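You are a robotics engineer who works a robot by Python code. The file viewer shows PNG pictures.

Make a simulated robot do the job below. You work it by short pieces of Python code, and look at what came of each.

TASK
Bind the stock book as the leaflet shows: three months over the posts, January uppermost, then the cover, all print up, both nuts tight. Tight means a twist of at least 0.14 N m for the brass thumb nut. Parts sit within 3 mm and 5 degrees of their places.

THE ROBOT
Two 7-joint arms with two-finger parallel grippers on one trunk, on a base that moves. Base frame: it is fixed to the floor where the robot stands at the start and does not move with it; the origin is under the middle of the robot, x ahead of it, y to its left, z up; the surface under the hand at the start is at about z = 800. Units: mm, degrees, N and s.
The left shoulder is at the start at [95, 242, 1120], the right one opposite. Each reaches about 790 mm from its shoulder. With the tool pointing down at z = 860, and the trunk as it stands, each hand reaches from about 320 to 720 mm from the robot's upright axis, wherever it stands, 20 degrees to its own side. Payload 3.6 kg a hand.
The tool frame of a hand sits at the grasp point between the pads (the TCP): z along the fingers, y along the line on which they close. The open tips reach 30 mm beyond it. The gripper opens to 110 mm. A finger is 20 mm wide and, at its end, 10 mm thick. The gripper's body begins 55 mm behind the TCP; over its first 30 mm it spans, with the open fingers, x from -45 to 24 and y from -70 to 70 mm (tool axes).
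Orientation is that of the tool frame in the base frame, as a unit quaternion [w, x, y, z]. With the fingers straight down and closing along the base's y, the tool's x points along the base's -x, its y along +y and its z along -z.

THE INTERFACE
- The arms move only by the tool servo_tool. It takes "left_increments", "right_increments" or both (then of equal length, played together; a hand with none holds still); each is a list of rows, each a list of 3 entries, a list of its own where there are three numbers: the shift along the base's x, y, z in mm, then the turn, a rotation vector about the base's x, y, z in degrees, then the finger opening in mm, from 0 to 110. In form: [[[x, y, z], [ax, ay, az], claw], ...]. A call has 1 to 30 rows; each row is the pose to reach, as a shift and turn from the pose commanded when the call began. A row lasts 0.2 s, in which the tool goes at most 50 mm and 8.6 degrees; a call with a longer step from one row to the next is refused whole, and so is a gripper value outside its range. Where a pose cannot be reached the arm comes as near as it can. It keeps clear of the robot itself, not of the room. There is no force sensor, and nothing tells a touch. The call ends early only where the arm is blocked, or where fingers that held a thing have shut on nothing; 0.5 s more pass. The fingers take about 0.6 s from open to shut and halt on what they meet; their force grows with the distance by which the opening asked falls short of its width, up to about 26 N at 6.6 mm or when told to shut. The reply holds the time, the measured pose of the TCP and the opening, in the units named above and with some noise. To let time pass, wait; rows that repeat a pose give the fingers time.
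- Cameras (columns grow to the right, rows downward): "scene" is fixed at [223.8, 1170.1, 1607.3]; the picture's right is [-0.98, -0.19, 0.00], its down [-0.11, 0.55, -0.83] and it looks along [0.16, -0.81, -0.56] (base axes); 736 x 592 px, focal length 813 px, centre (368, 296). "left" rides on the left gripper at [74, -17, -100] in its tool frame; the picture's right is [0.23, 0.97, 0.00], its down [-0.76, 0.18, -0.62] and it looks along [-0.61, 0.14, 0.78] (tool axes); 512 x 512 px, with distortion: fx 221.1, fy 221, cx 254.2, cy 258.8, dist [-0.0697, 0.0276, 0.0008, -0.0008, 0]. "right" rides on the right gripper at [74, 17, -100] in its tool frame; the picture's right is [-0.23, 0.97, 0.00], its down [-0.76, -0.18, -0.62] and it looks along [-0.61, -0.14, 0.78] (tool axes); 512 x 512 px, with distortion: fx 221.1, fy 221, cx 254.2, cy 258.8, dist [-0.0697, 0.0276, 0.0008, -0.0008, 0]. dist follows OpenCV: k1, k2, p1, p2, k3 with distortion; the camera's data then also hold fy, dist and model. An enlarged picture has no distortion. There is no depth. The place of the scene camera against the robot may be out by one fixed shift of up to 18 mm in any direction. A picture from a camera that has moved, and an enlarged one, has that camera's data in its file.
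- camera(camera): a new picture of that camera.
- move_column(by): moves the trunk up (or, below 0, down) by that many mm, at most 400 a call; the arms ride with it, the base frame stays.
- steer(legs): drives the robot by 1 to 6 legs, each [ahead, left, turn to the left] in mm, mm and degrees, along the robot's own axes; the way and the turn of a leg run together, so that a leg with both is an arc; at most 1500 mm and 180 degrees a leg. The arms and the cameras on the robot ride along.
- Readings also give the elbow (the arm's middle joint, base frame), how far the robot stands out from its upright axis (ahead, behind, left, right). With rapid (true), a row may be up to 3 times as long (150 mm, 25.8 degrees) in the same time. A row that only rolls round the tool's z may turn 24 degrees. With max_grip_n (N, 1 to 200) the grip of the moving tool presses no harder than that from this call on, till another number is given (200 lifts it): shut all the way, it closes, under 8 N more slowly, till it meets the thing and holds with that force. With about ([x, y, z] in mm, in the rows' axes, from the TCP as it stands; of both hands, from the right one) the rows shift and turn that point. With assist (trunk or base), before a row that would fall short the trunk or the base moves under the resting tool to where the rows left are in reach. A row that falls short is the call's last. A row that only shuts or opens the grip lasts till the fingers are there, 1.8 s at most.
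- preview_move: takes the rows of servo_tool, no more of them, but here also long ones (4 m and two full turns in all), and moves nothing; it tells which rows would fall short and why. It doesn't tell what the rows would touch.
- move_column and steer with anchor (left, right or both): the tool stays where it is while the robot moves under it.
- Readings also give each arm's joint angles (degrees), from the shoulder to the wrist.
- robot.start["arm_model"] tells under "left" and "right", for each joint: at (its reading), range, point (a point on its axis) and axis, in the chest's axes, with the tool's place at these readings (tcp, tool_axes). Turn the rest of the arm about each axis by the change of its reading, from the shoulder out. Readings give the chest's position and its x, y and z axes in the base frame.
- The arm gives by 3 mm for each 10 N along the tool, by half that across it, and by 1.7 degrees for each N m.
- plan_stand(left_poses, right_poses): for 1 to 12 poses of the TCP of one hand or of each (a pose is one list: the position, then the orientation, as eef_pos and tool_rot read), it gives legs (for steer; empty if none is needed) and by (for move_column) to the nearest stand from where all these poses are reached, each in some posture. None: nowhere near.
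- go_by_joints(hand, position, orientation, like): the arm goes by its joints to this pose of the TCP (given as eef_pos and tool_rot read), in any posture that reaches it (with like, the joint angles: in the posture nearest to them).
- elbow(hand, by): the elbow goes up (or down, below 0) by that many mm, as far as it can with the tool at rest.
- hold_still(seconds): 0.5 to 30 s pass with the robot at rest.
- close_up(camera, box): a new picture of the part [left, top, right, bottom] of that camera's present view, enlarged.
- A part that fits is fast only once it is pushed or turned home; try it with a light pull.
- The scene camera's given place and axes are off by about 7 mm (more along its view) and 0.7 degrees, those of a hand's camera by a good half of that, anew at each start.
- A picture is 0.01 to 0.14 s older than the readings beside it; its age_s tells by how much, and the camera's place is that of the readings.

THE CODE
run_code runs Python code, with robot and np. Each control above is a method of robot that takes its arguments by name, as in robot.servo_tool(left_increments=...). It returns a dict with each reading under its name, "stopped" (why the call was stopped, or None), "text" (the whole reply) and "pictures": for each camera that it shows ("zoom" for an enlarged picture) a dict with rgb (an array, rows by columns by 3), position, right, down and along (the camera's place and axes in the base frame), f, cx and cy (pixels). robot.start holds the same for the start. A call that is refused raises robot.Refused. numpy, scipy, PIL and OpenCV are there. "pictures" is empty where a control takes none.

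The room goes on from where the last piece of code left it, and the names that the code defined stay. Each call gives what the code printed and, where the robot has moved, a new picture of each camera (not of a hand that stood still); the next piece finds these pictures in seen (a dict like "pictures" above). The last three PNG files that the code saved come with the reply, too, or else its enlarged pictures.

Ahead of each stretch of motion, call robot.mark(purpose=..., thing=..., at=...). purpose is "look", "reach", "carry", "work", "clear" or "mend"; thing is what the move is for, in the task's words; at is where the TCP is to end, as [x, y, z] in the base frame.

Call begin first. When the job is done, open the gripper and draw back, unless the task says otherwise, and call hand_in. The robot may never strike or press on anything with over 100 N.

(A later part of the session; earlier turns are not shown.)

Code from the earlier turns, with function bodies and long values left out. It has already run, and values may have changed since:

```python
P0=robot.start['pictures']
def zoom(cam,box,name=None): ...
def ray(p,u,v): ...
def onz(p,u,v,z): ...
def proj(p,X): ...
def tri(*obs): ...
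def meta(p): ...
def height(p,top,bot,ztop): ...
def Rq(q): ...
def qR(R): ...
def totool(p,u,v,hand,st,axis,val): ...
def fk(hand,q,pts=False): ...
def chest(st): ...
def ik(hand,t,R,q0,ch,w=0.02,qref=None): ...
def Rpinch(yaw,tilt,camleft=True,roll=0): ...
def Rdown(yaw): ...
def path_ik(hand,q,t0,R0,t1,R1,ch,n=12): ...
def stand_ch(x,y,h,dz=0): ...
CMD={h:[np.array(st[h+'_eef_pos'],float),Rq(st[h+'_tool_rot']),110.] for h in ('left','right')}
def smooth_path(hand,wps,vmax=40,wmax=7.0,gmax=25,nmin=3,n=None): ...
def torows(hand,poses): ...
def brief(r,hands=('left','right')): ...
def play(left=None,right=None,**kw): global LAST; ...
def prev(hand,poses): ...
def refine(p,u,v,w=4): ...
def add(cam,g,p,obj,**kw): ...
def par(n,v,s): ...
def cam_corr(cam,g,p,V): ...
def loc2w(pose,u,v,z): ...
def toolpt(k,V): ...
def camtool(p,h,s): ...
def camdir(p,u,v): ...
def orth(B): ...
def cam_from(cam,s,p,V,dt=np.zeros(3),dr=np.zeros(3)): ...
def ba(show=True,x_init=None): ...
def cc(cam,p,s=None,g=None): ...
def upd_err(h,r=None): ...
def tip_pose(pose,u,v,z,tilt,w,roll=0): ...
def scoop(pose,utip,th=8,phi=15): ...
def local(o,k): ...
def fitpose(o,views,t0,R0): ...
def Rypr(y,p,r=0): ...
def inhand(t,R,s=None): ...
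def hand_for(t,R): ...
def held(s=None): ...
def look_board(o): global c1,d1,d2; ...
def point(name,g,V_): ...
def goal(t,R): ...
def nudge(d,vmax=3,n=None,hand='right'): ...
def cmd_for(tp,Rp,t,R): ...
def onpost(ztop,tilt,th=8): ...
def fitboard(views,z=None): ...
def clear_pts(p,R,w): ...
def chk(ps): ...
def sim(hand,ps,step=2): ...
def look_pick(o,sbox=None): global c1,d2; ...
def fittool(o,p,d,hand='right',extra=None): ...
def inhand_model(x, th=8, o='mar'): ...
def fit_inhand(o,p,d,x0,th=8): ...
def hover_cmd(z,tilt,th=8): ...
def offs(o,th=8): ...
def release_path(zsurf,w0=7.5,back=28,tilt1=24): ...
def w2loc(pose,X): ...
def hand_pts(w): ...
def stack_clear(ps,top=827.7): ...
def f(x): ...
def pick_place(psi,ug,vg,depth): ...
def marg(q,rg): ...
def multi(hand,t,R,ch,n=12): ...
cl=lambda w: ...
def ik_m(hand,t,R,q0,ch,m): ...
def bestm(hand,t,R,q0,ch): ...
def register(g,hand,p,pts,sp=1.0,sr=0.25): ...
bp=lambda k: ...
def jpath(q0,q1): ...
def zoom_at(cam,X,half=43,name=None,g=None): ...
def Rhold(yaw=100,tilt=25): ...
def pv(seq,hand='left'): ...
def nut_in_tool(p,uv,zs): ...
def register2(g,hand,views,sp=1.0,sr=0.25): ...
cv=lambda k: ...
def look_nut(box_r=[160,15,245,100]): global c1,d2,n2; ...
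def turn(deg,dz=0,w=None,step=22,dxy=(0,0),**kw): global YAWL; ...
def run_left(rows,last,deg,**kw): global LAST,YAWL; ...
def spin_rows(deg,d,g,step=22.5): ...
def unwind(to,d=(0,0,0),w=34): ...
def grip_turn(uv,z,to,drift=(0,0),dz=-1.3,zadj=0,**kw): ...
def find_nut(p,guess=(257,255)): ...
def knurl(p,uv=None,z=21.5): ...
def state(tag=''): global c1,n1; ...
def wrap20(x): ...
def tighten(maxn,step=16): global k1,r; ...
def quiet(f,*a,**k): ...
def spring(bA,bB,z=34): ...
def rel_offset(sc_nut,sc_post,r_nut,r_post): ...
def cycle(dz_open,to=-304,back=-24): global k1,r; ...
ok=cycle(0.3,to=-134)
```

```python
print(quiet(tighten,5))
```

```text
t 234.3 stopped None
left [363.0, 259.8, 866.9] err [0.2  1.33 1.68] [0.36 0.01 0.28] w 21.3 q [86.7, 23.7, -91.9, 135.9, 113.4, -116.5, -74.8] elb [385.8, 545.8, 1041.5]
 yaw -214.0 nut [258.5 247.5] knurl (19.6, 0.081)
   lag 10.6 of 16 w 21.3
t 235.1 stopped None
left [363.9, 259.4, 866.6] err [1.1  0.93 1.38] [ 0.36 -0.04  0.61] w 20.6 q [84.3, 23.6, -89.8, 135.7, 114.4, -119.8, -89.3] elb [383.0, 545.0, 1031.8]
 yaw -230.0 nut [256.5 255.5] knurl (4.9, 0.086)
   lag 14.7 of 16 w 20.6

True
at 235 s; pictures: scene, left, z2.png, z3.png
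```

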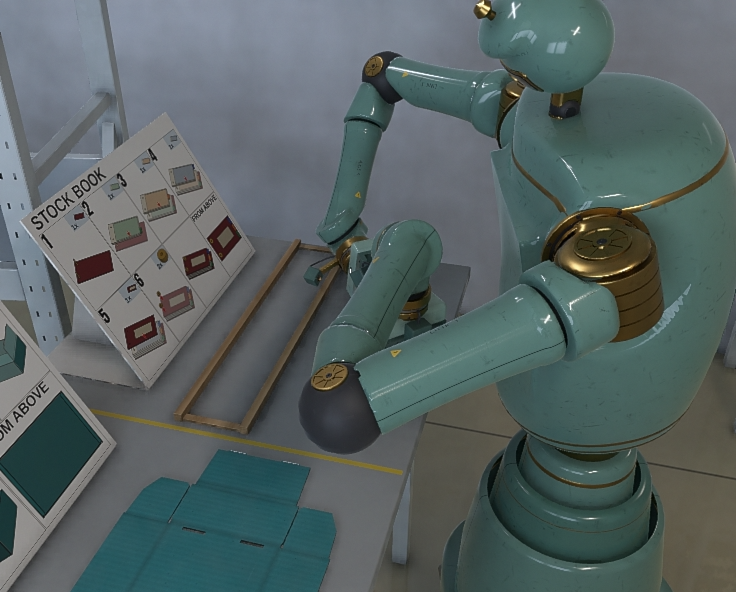

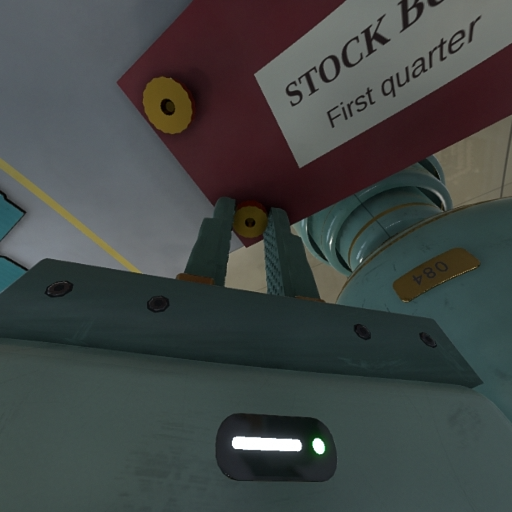

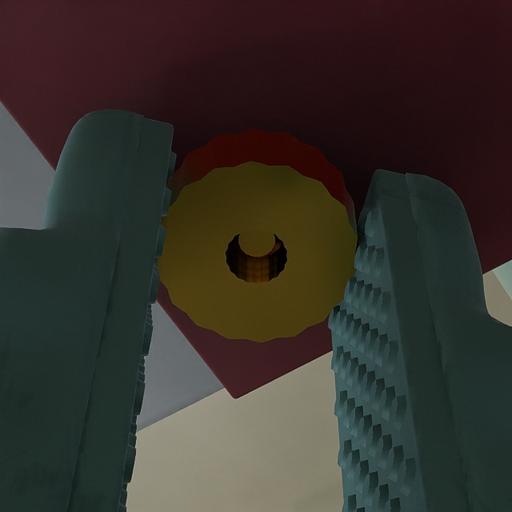

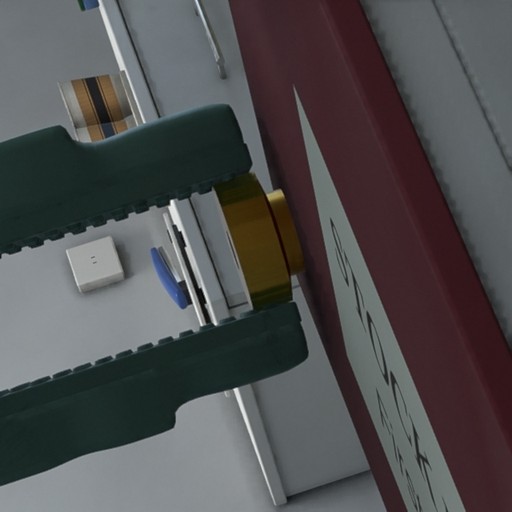

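```python
bA=zoom('left',[240,0,450,210])
robot.mark(purpose='clear',thing='stock book',at=[400,340,960])
r=quiet(run_left,[[[0,0,0],[0,0,0],38]],(CMD['left'][0],CMD['left'][1],38),0)
bB=zoom('left',[240,0,450,210]);spring(bA,bB)
pl0=CMD['left'][0];pr0=CMD['right'][0]
psl=smooth_path('left',[(pl0+[2,3,28],CMD['left'][1],50),([400,340,960],CMD['left'][1],110)],n=10,vmax=20)
psr=smooth_path('right',[(pr0+[3,-4,22],CMD['right'][1],0),([465,20,940],CMD['right'][1],110)],n=10,vmax=20)
stack_clear(psr,832.6)
if prev('left',psl) and prev('right',psr):
    r=play(left=psl,right=psr)
    f1=zoom('scene',[320,290,470,420],'z1.png')
    pl=robot.camera(camera='left')['pictures']['left'];uvs=proj(cc('left',pl),[cv(k) for k in ('C1','C2','C3','C4')]);print(uvs)
    lo=np.clip(uvs.min(0)-15,0,512);hi=np.clip(uvs.max(0)+15,0,512);f2=zoom('left',[*lo,*hi],'z2.png')
    pr=robot.camera(camera='right')['pictures']['right'];uvs=proj(cc('right',pr),[cv(k) for k in ('C1','C2','C3','C4')]+[bp('Bfm'),bp('Bnm'),bp('Bfp')])
    lo=np.clip(uvs.min(0)-15,0,512);hi=np.clip(uvs.max(0)+15,0,512);f3=zoom('right',[*lo,*hi],'z3.png')
```

```text
t 235.6 stopped None
left [362.5, 257.9, 864.2] err [-0.3  -0.57 -1.02] [-0.1  -0.21  0.1 ] w 37.5 q [83.9, 23.7, -89.6, 136.1, 113.9, -119.6, -89.9] elb [379.4, 546.0, 1029.5]

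n 114 101 turn -2.118653069429081 shift [-0.05 -2.  ] scale 0.995936020979697
stack [ 0.   9.9 20.4 25.5 30.  33.6 36.4 42.9 49.9 52.7]
10 every row is in reach
10 every row is in reach
t 238.0 stopped None
left [400.1, 339.9, 959.1] err [ 0.1 -0.1 -0.9] [ 0.1  -0.05  0.05] w 107.4 q [97.8, 40.0, -78.8, 135.6, 135.7, -121.8, -104.3] elb [339.0, 618.9, 1104.3]
right [466.1, 22.0, 939.3] err [ 1.1  2.  -0.7] [ 0.19 -0.22 -0.06] w 109.9 q [126.1, 61.8, -147.8, 114.3, -160.6, -72.5, 164.6] elb [433.2, -310.0, 1163.8]
>> left joints allow a turn about the tool's z of: [100.0, -330.0]
>> right joints allow a turn about the tool's z of: [0.0, -340.0]
[[ 1383.17 -1235.23]
 [  630.63     4.8 ]
 [  280.45    60.68]
 [  336.11   181.17]]
at 238 s; pictures: scene, right, left, z1.png, z2.png, z3.png
```

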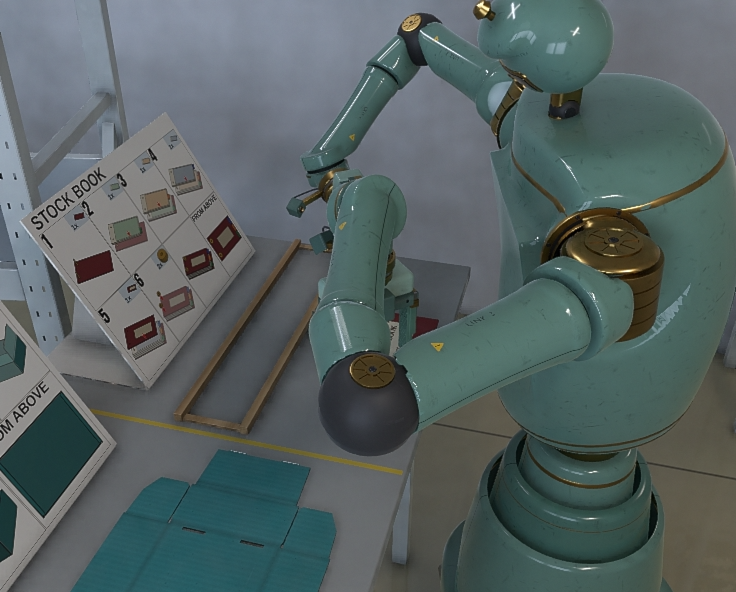

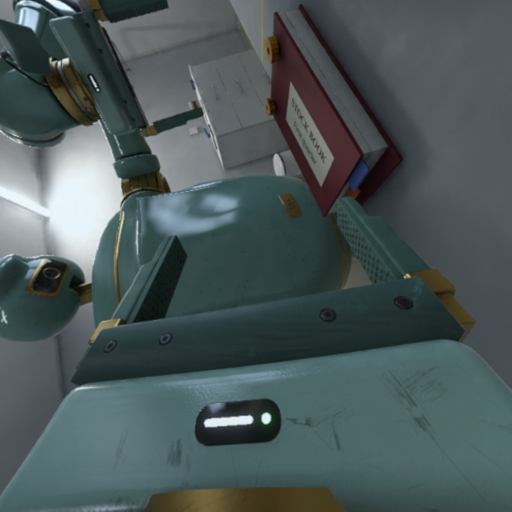

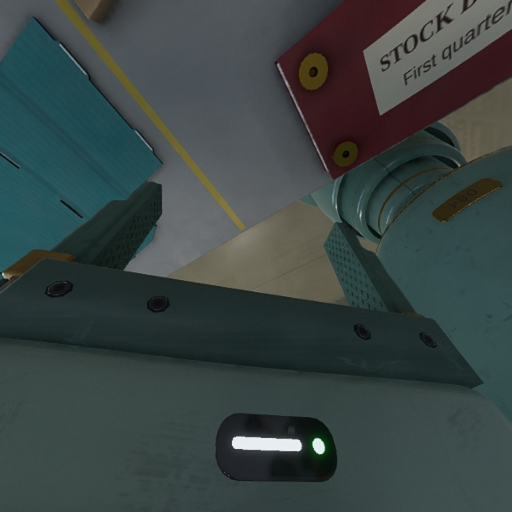

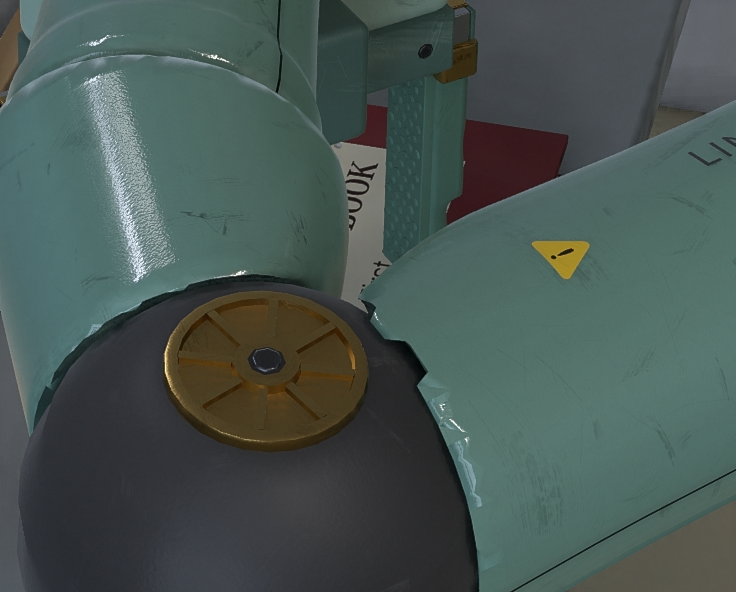

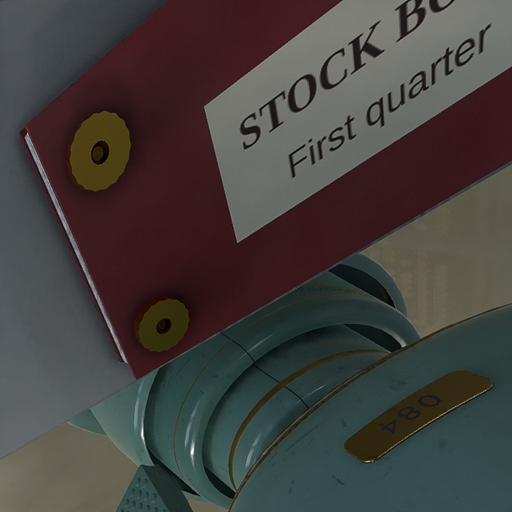

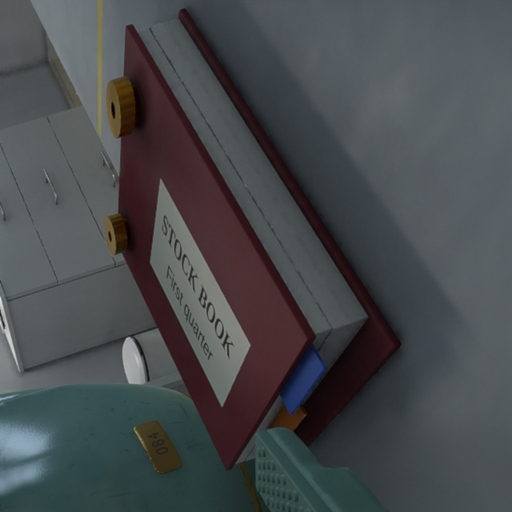

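```python
g1=zoom('right',[325,120,410,205],'z1.png');g2=zoom('right',[250,0,335,85],'z2.png')
g3=zoom('scene',[100,320,223,419],'z3.png')
CS=cc('scene',P0['scene']);print('leaflet corner then/now',onz(CS,156,389,803),onz(CS,146,388,803),onz(CS,260,251,803),onz(CS,255,251,803))
```

```text
leaflet corner then/now [725.47 309.52 803.  ] [741.02 310.43 803.  ] [ 699.02 -111.27  803.  ] [ 708.35 -109.29  803.  ]
at 238 s; pictures: z1.png, z2.png, z3.png
```

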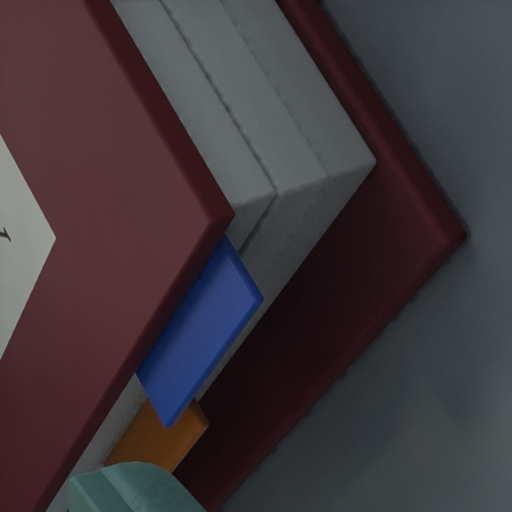

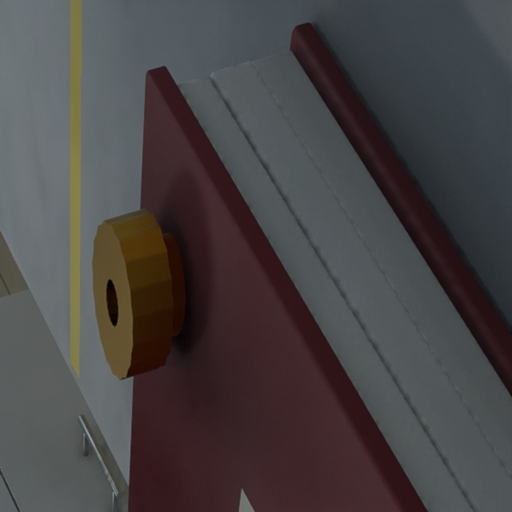

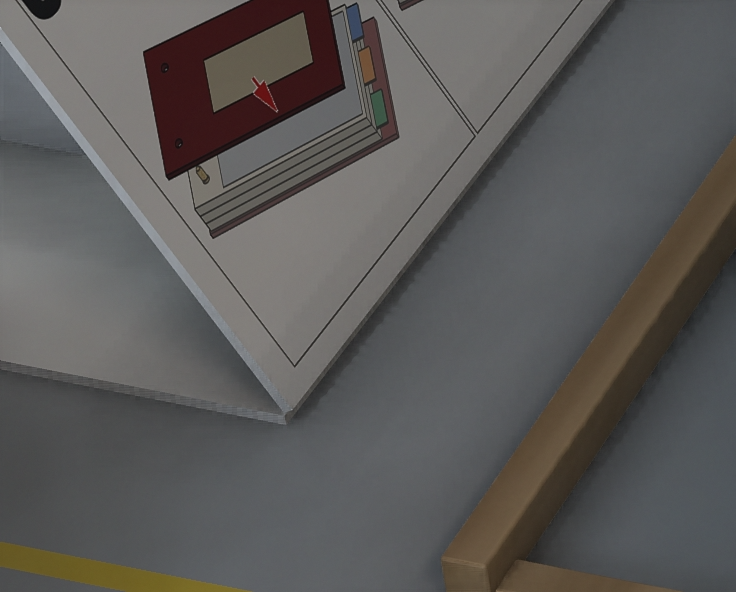

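```python
G1=cc('right',g1);G2=cc('right',g2)
bn=onz(G1,452,240,804);bf=onz(G2,295,28,804)
e=(bf-bn)[:2];e/=np.linalg.norm(e);nv=np.array([-e[1],e[0]])
print('board edge length',np.linalg.norm(bf-bn))
for nm,a,b,za,zb_,half,un in (('march',(375,161),(288,52),804,804,54.8,-174.3),('feb',(276,193),(212,74),820.2,820.2,54.8,-174.3),('jan',(272,194),(209,78),820.4,820.4,54.8,-174.3),('cover',(217,217),(148,70),832.4,832.4,56.9,-175.3)):
    A=onz(G1,*a,za)[:2]-bn[:2];B=onz(G2,*b,zb_)[:2]-bn[:2]
    va,vb=A@nv-(56.6-half),B@nv-(56.6-half)
    print(nm,'side offset at tab end %.1f, at post end %.1f, lengthwise %.1f, angle %.2f'%(va,vb,A@e-190-un,np.degrees((vb-va)/190)))
```

```text
board edge length 206.88678644710035
march side offset at tab end 1.6, at post end 1.9, lengthwise 1.6, angle 0.09
feb side offset at tab end 0.7, at post end 0.2, lengthwise 1.2, angle -0.14
jan side offset at tab end 1.1, at post end 1.0, lengthwise 1.5, angle -0.04
cover side offset at tab end -0.7, at post end -0.4, lengthwise -0.6, angle 0.09
at 238 s; pictures: none, as the robot has not moved
```

Request:
hand_in()

```text
Handed in.
```

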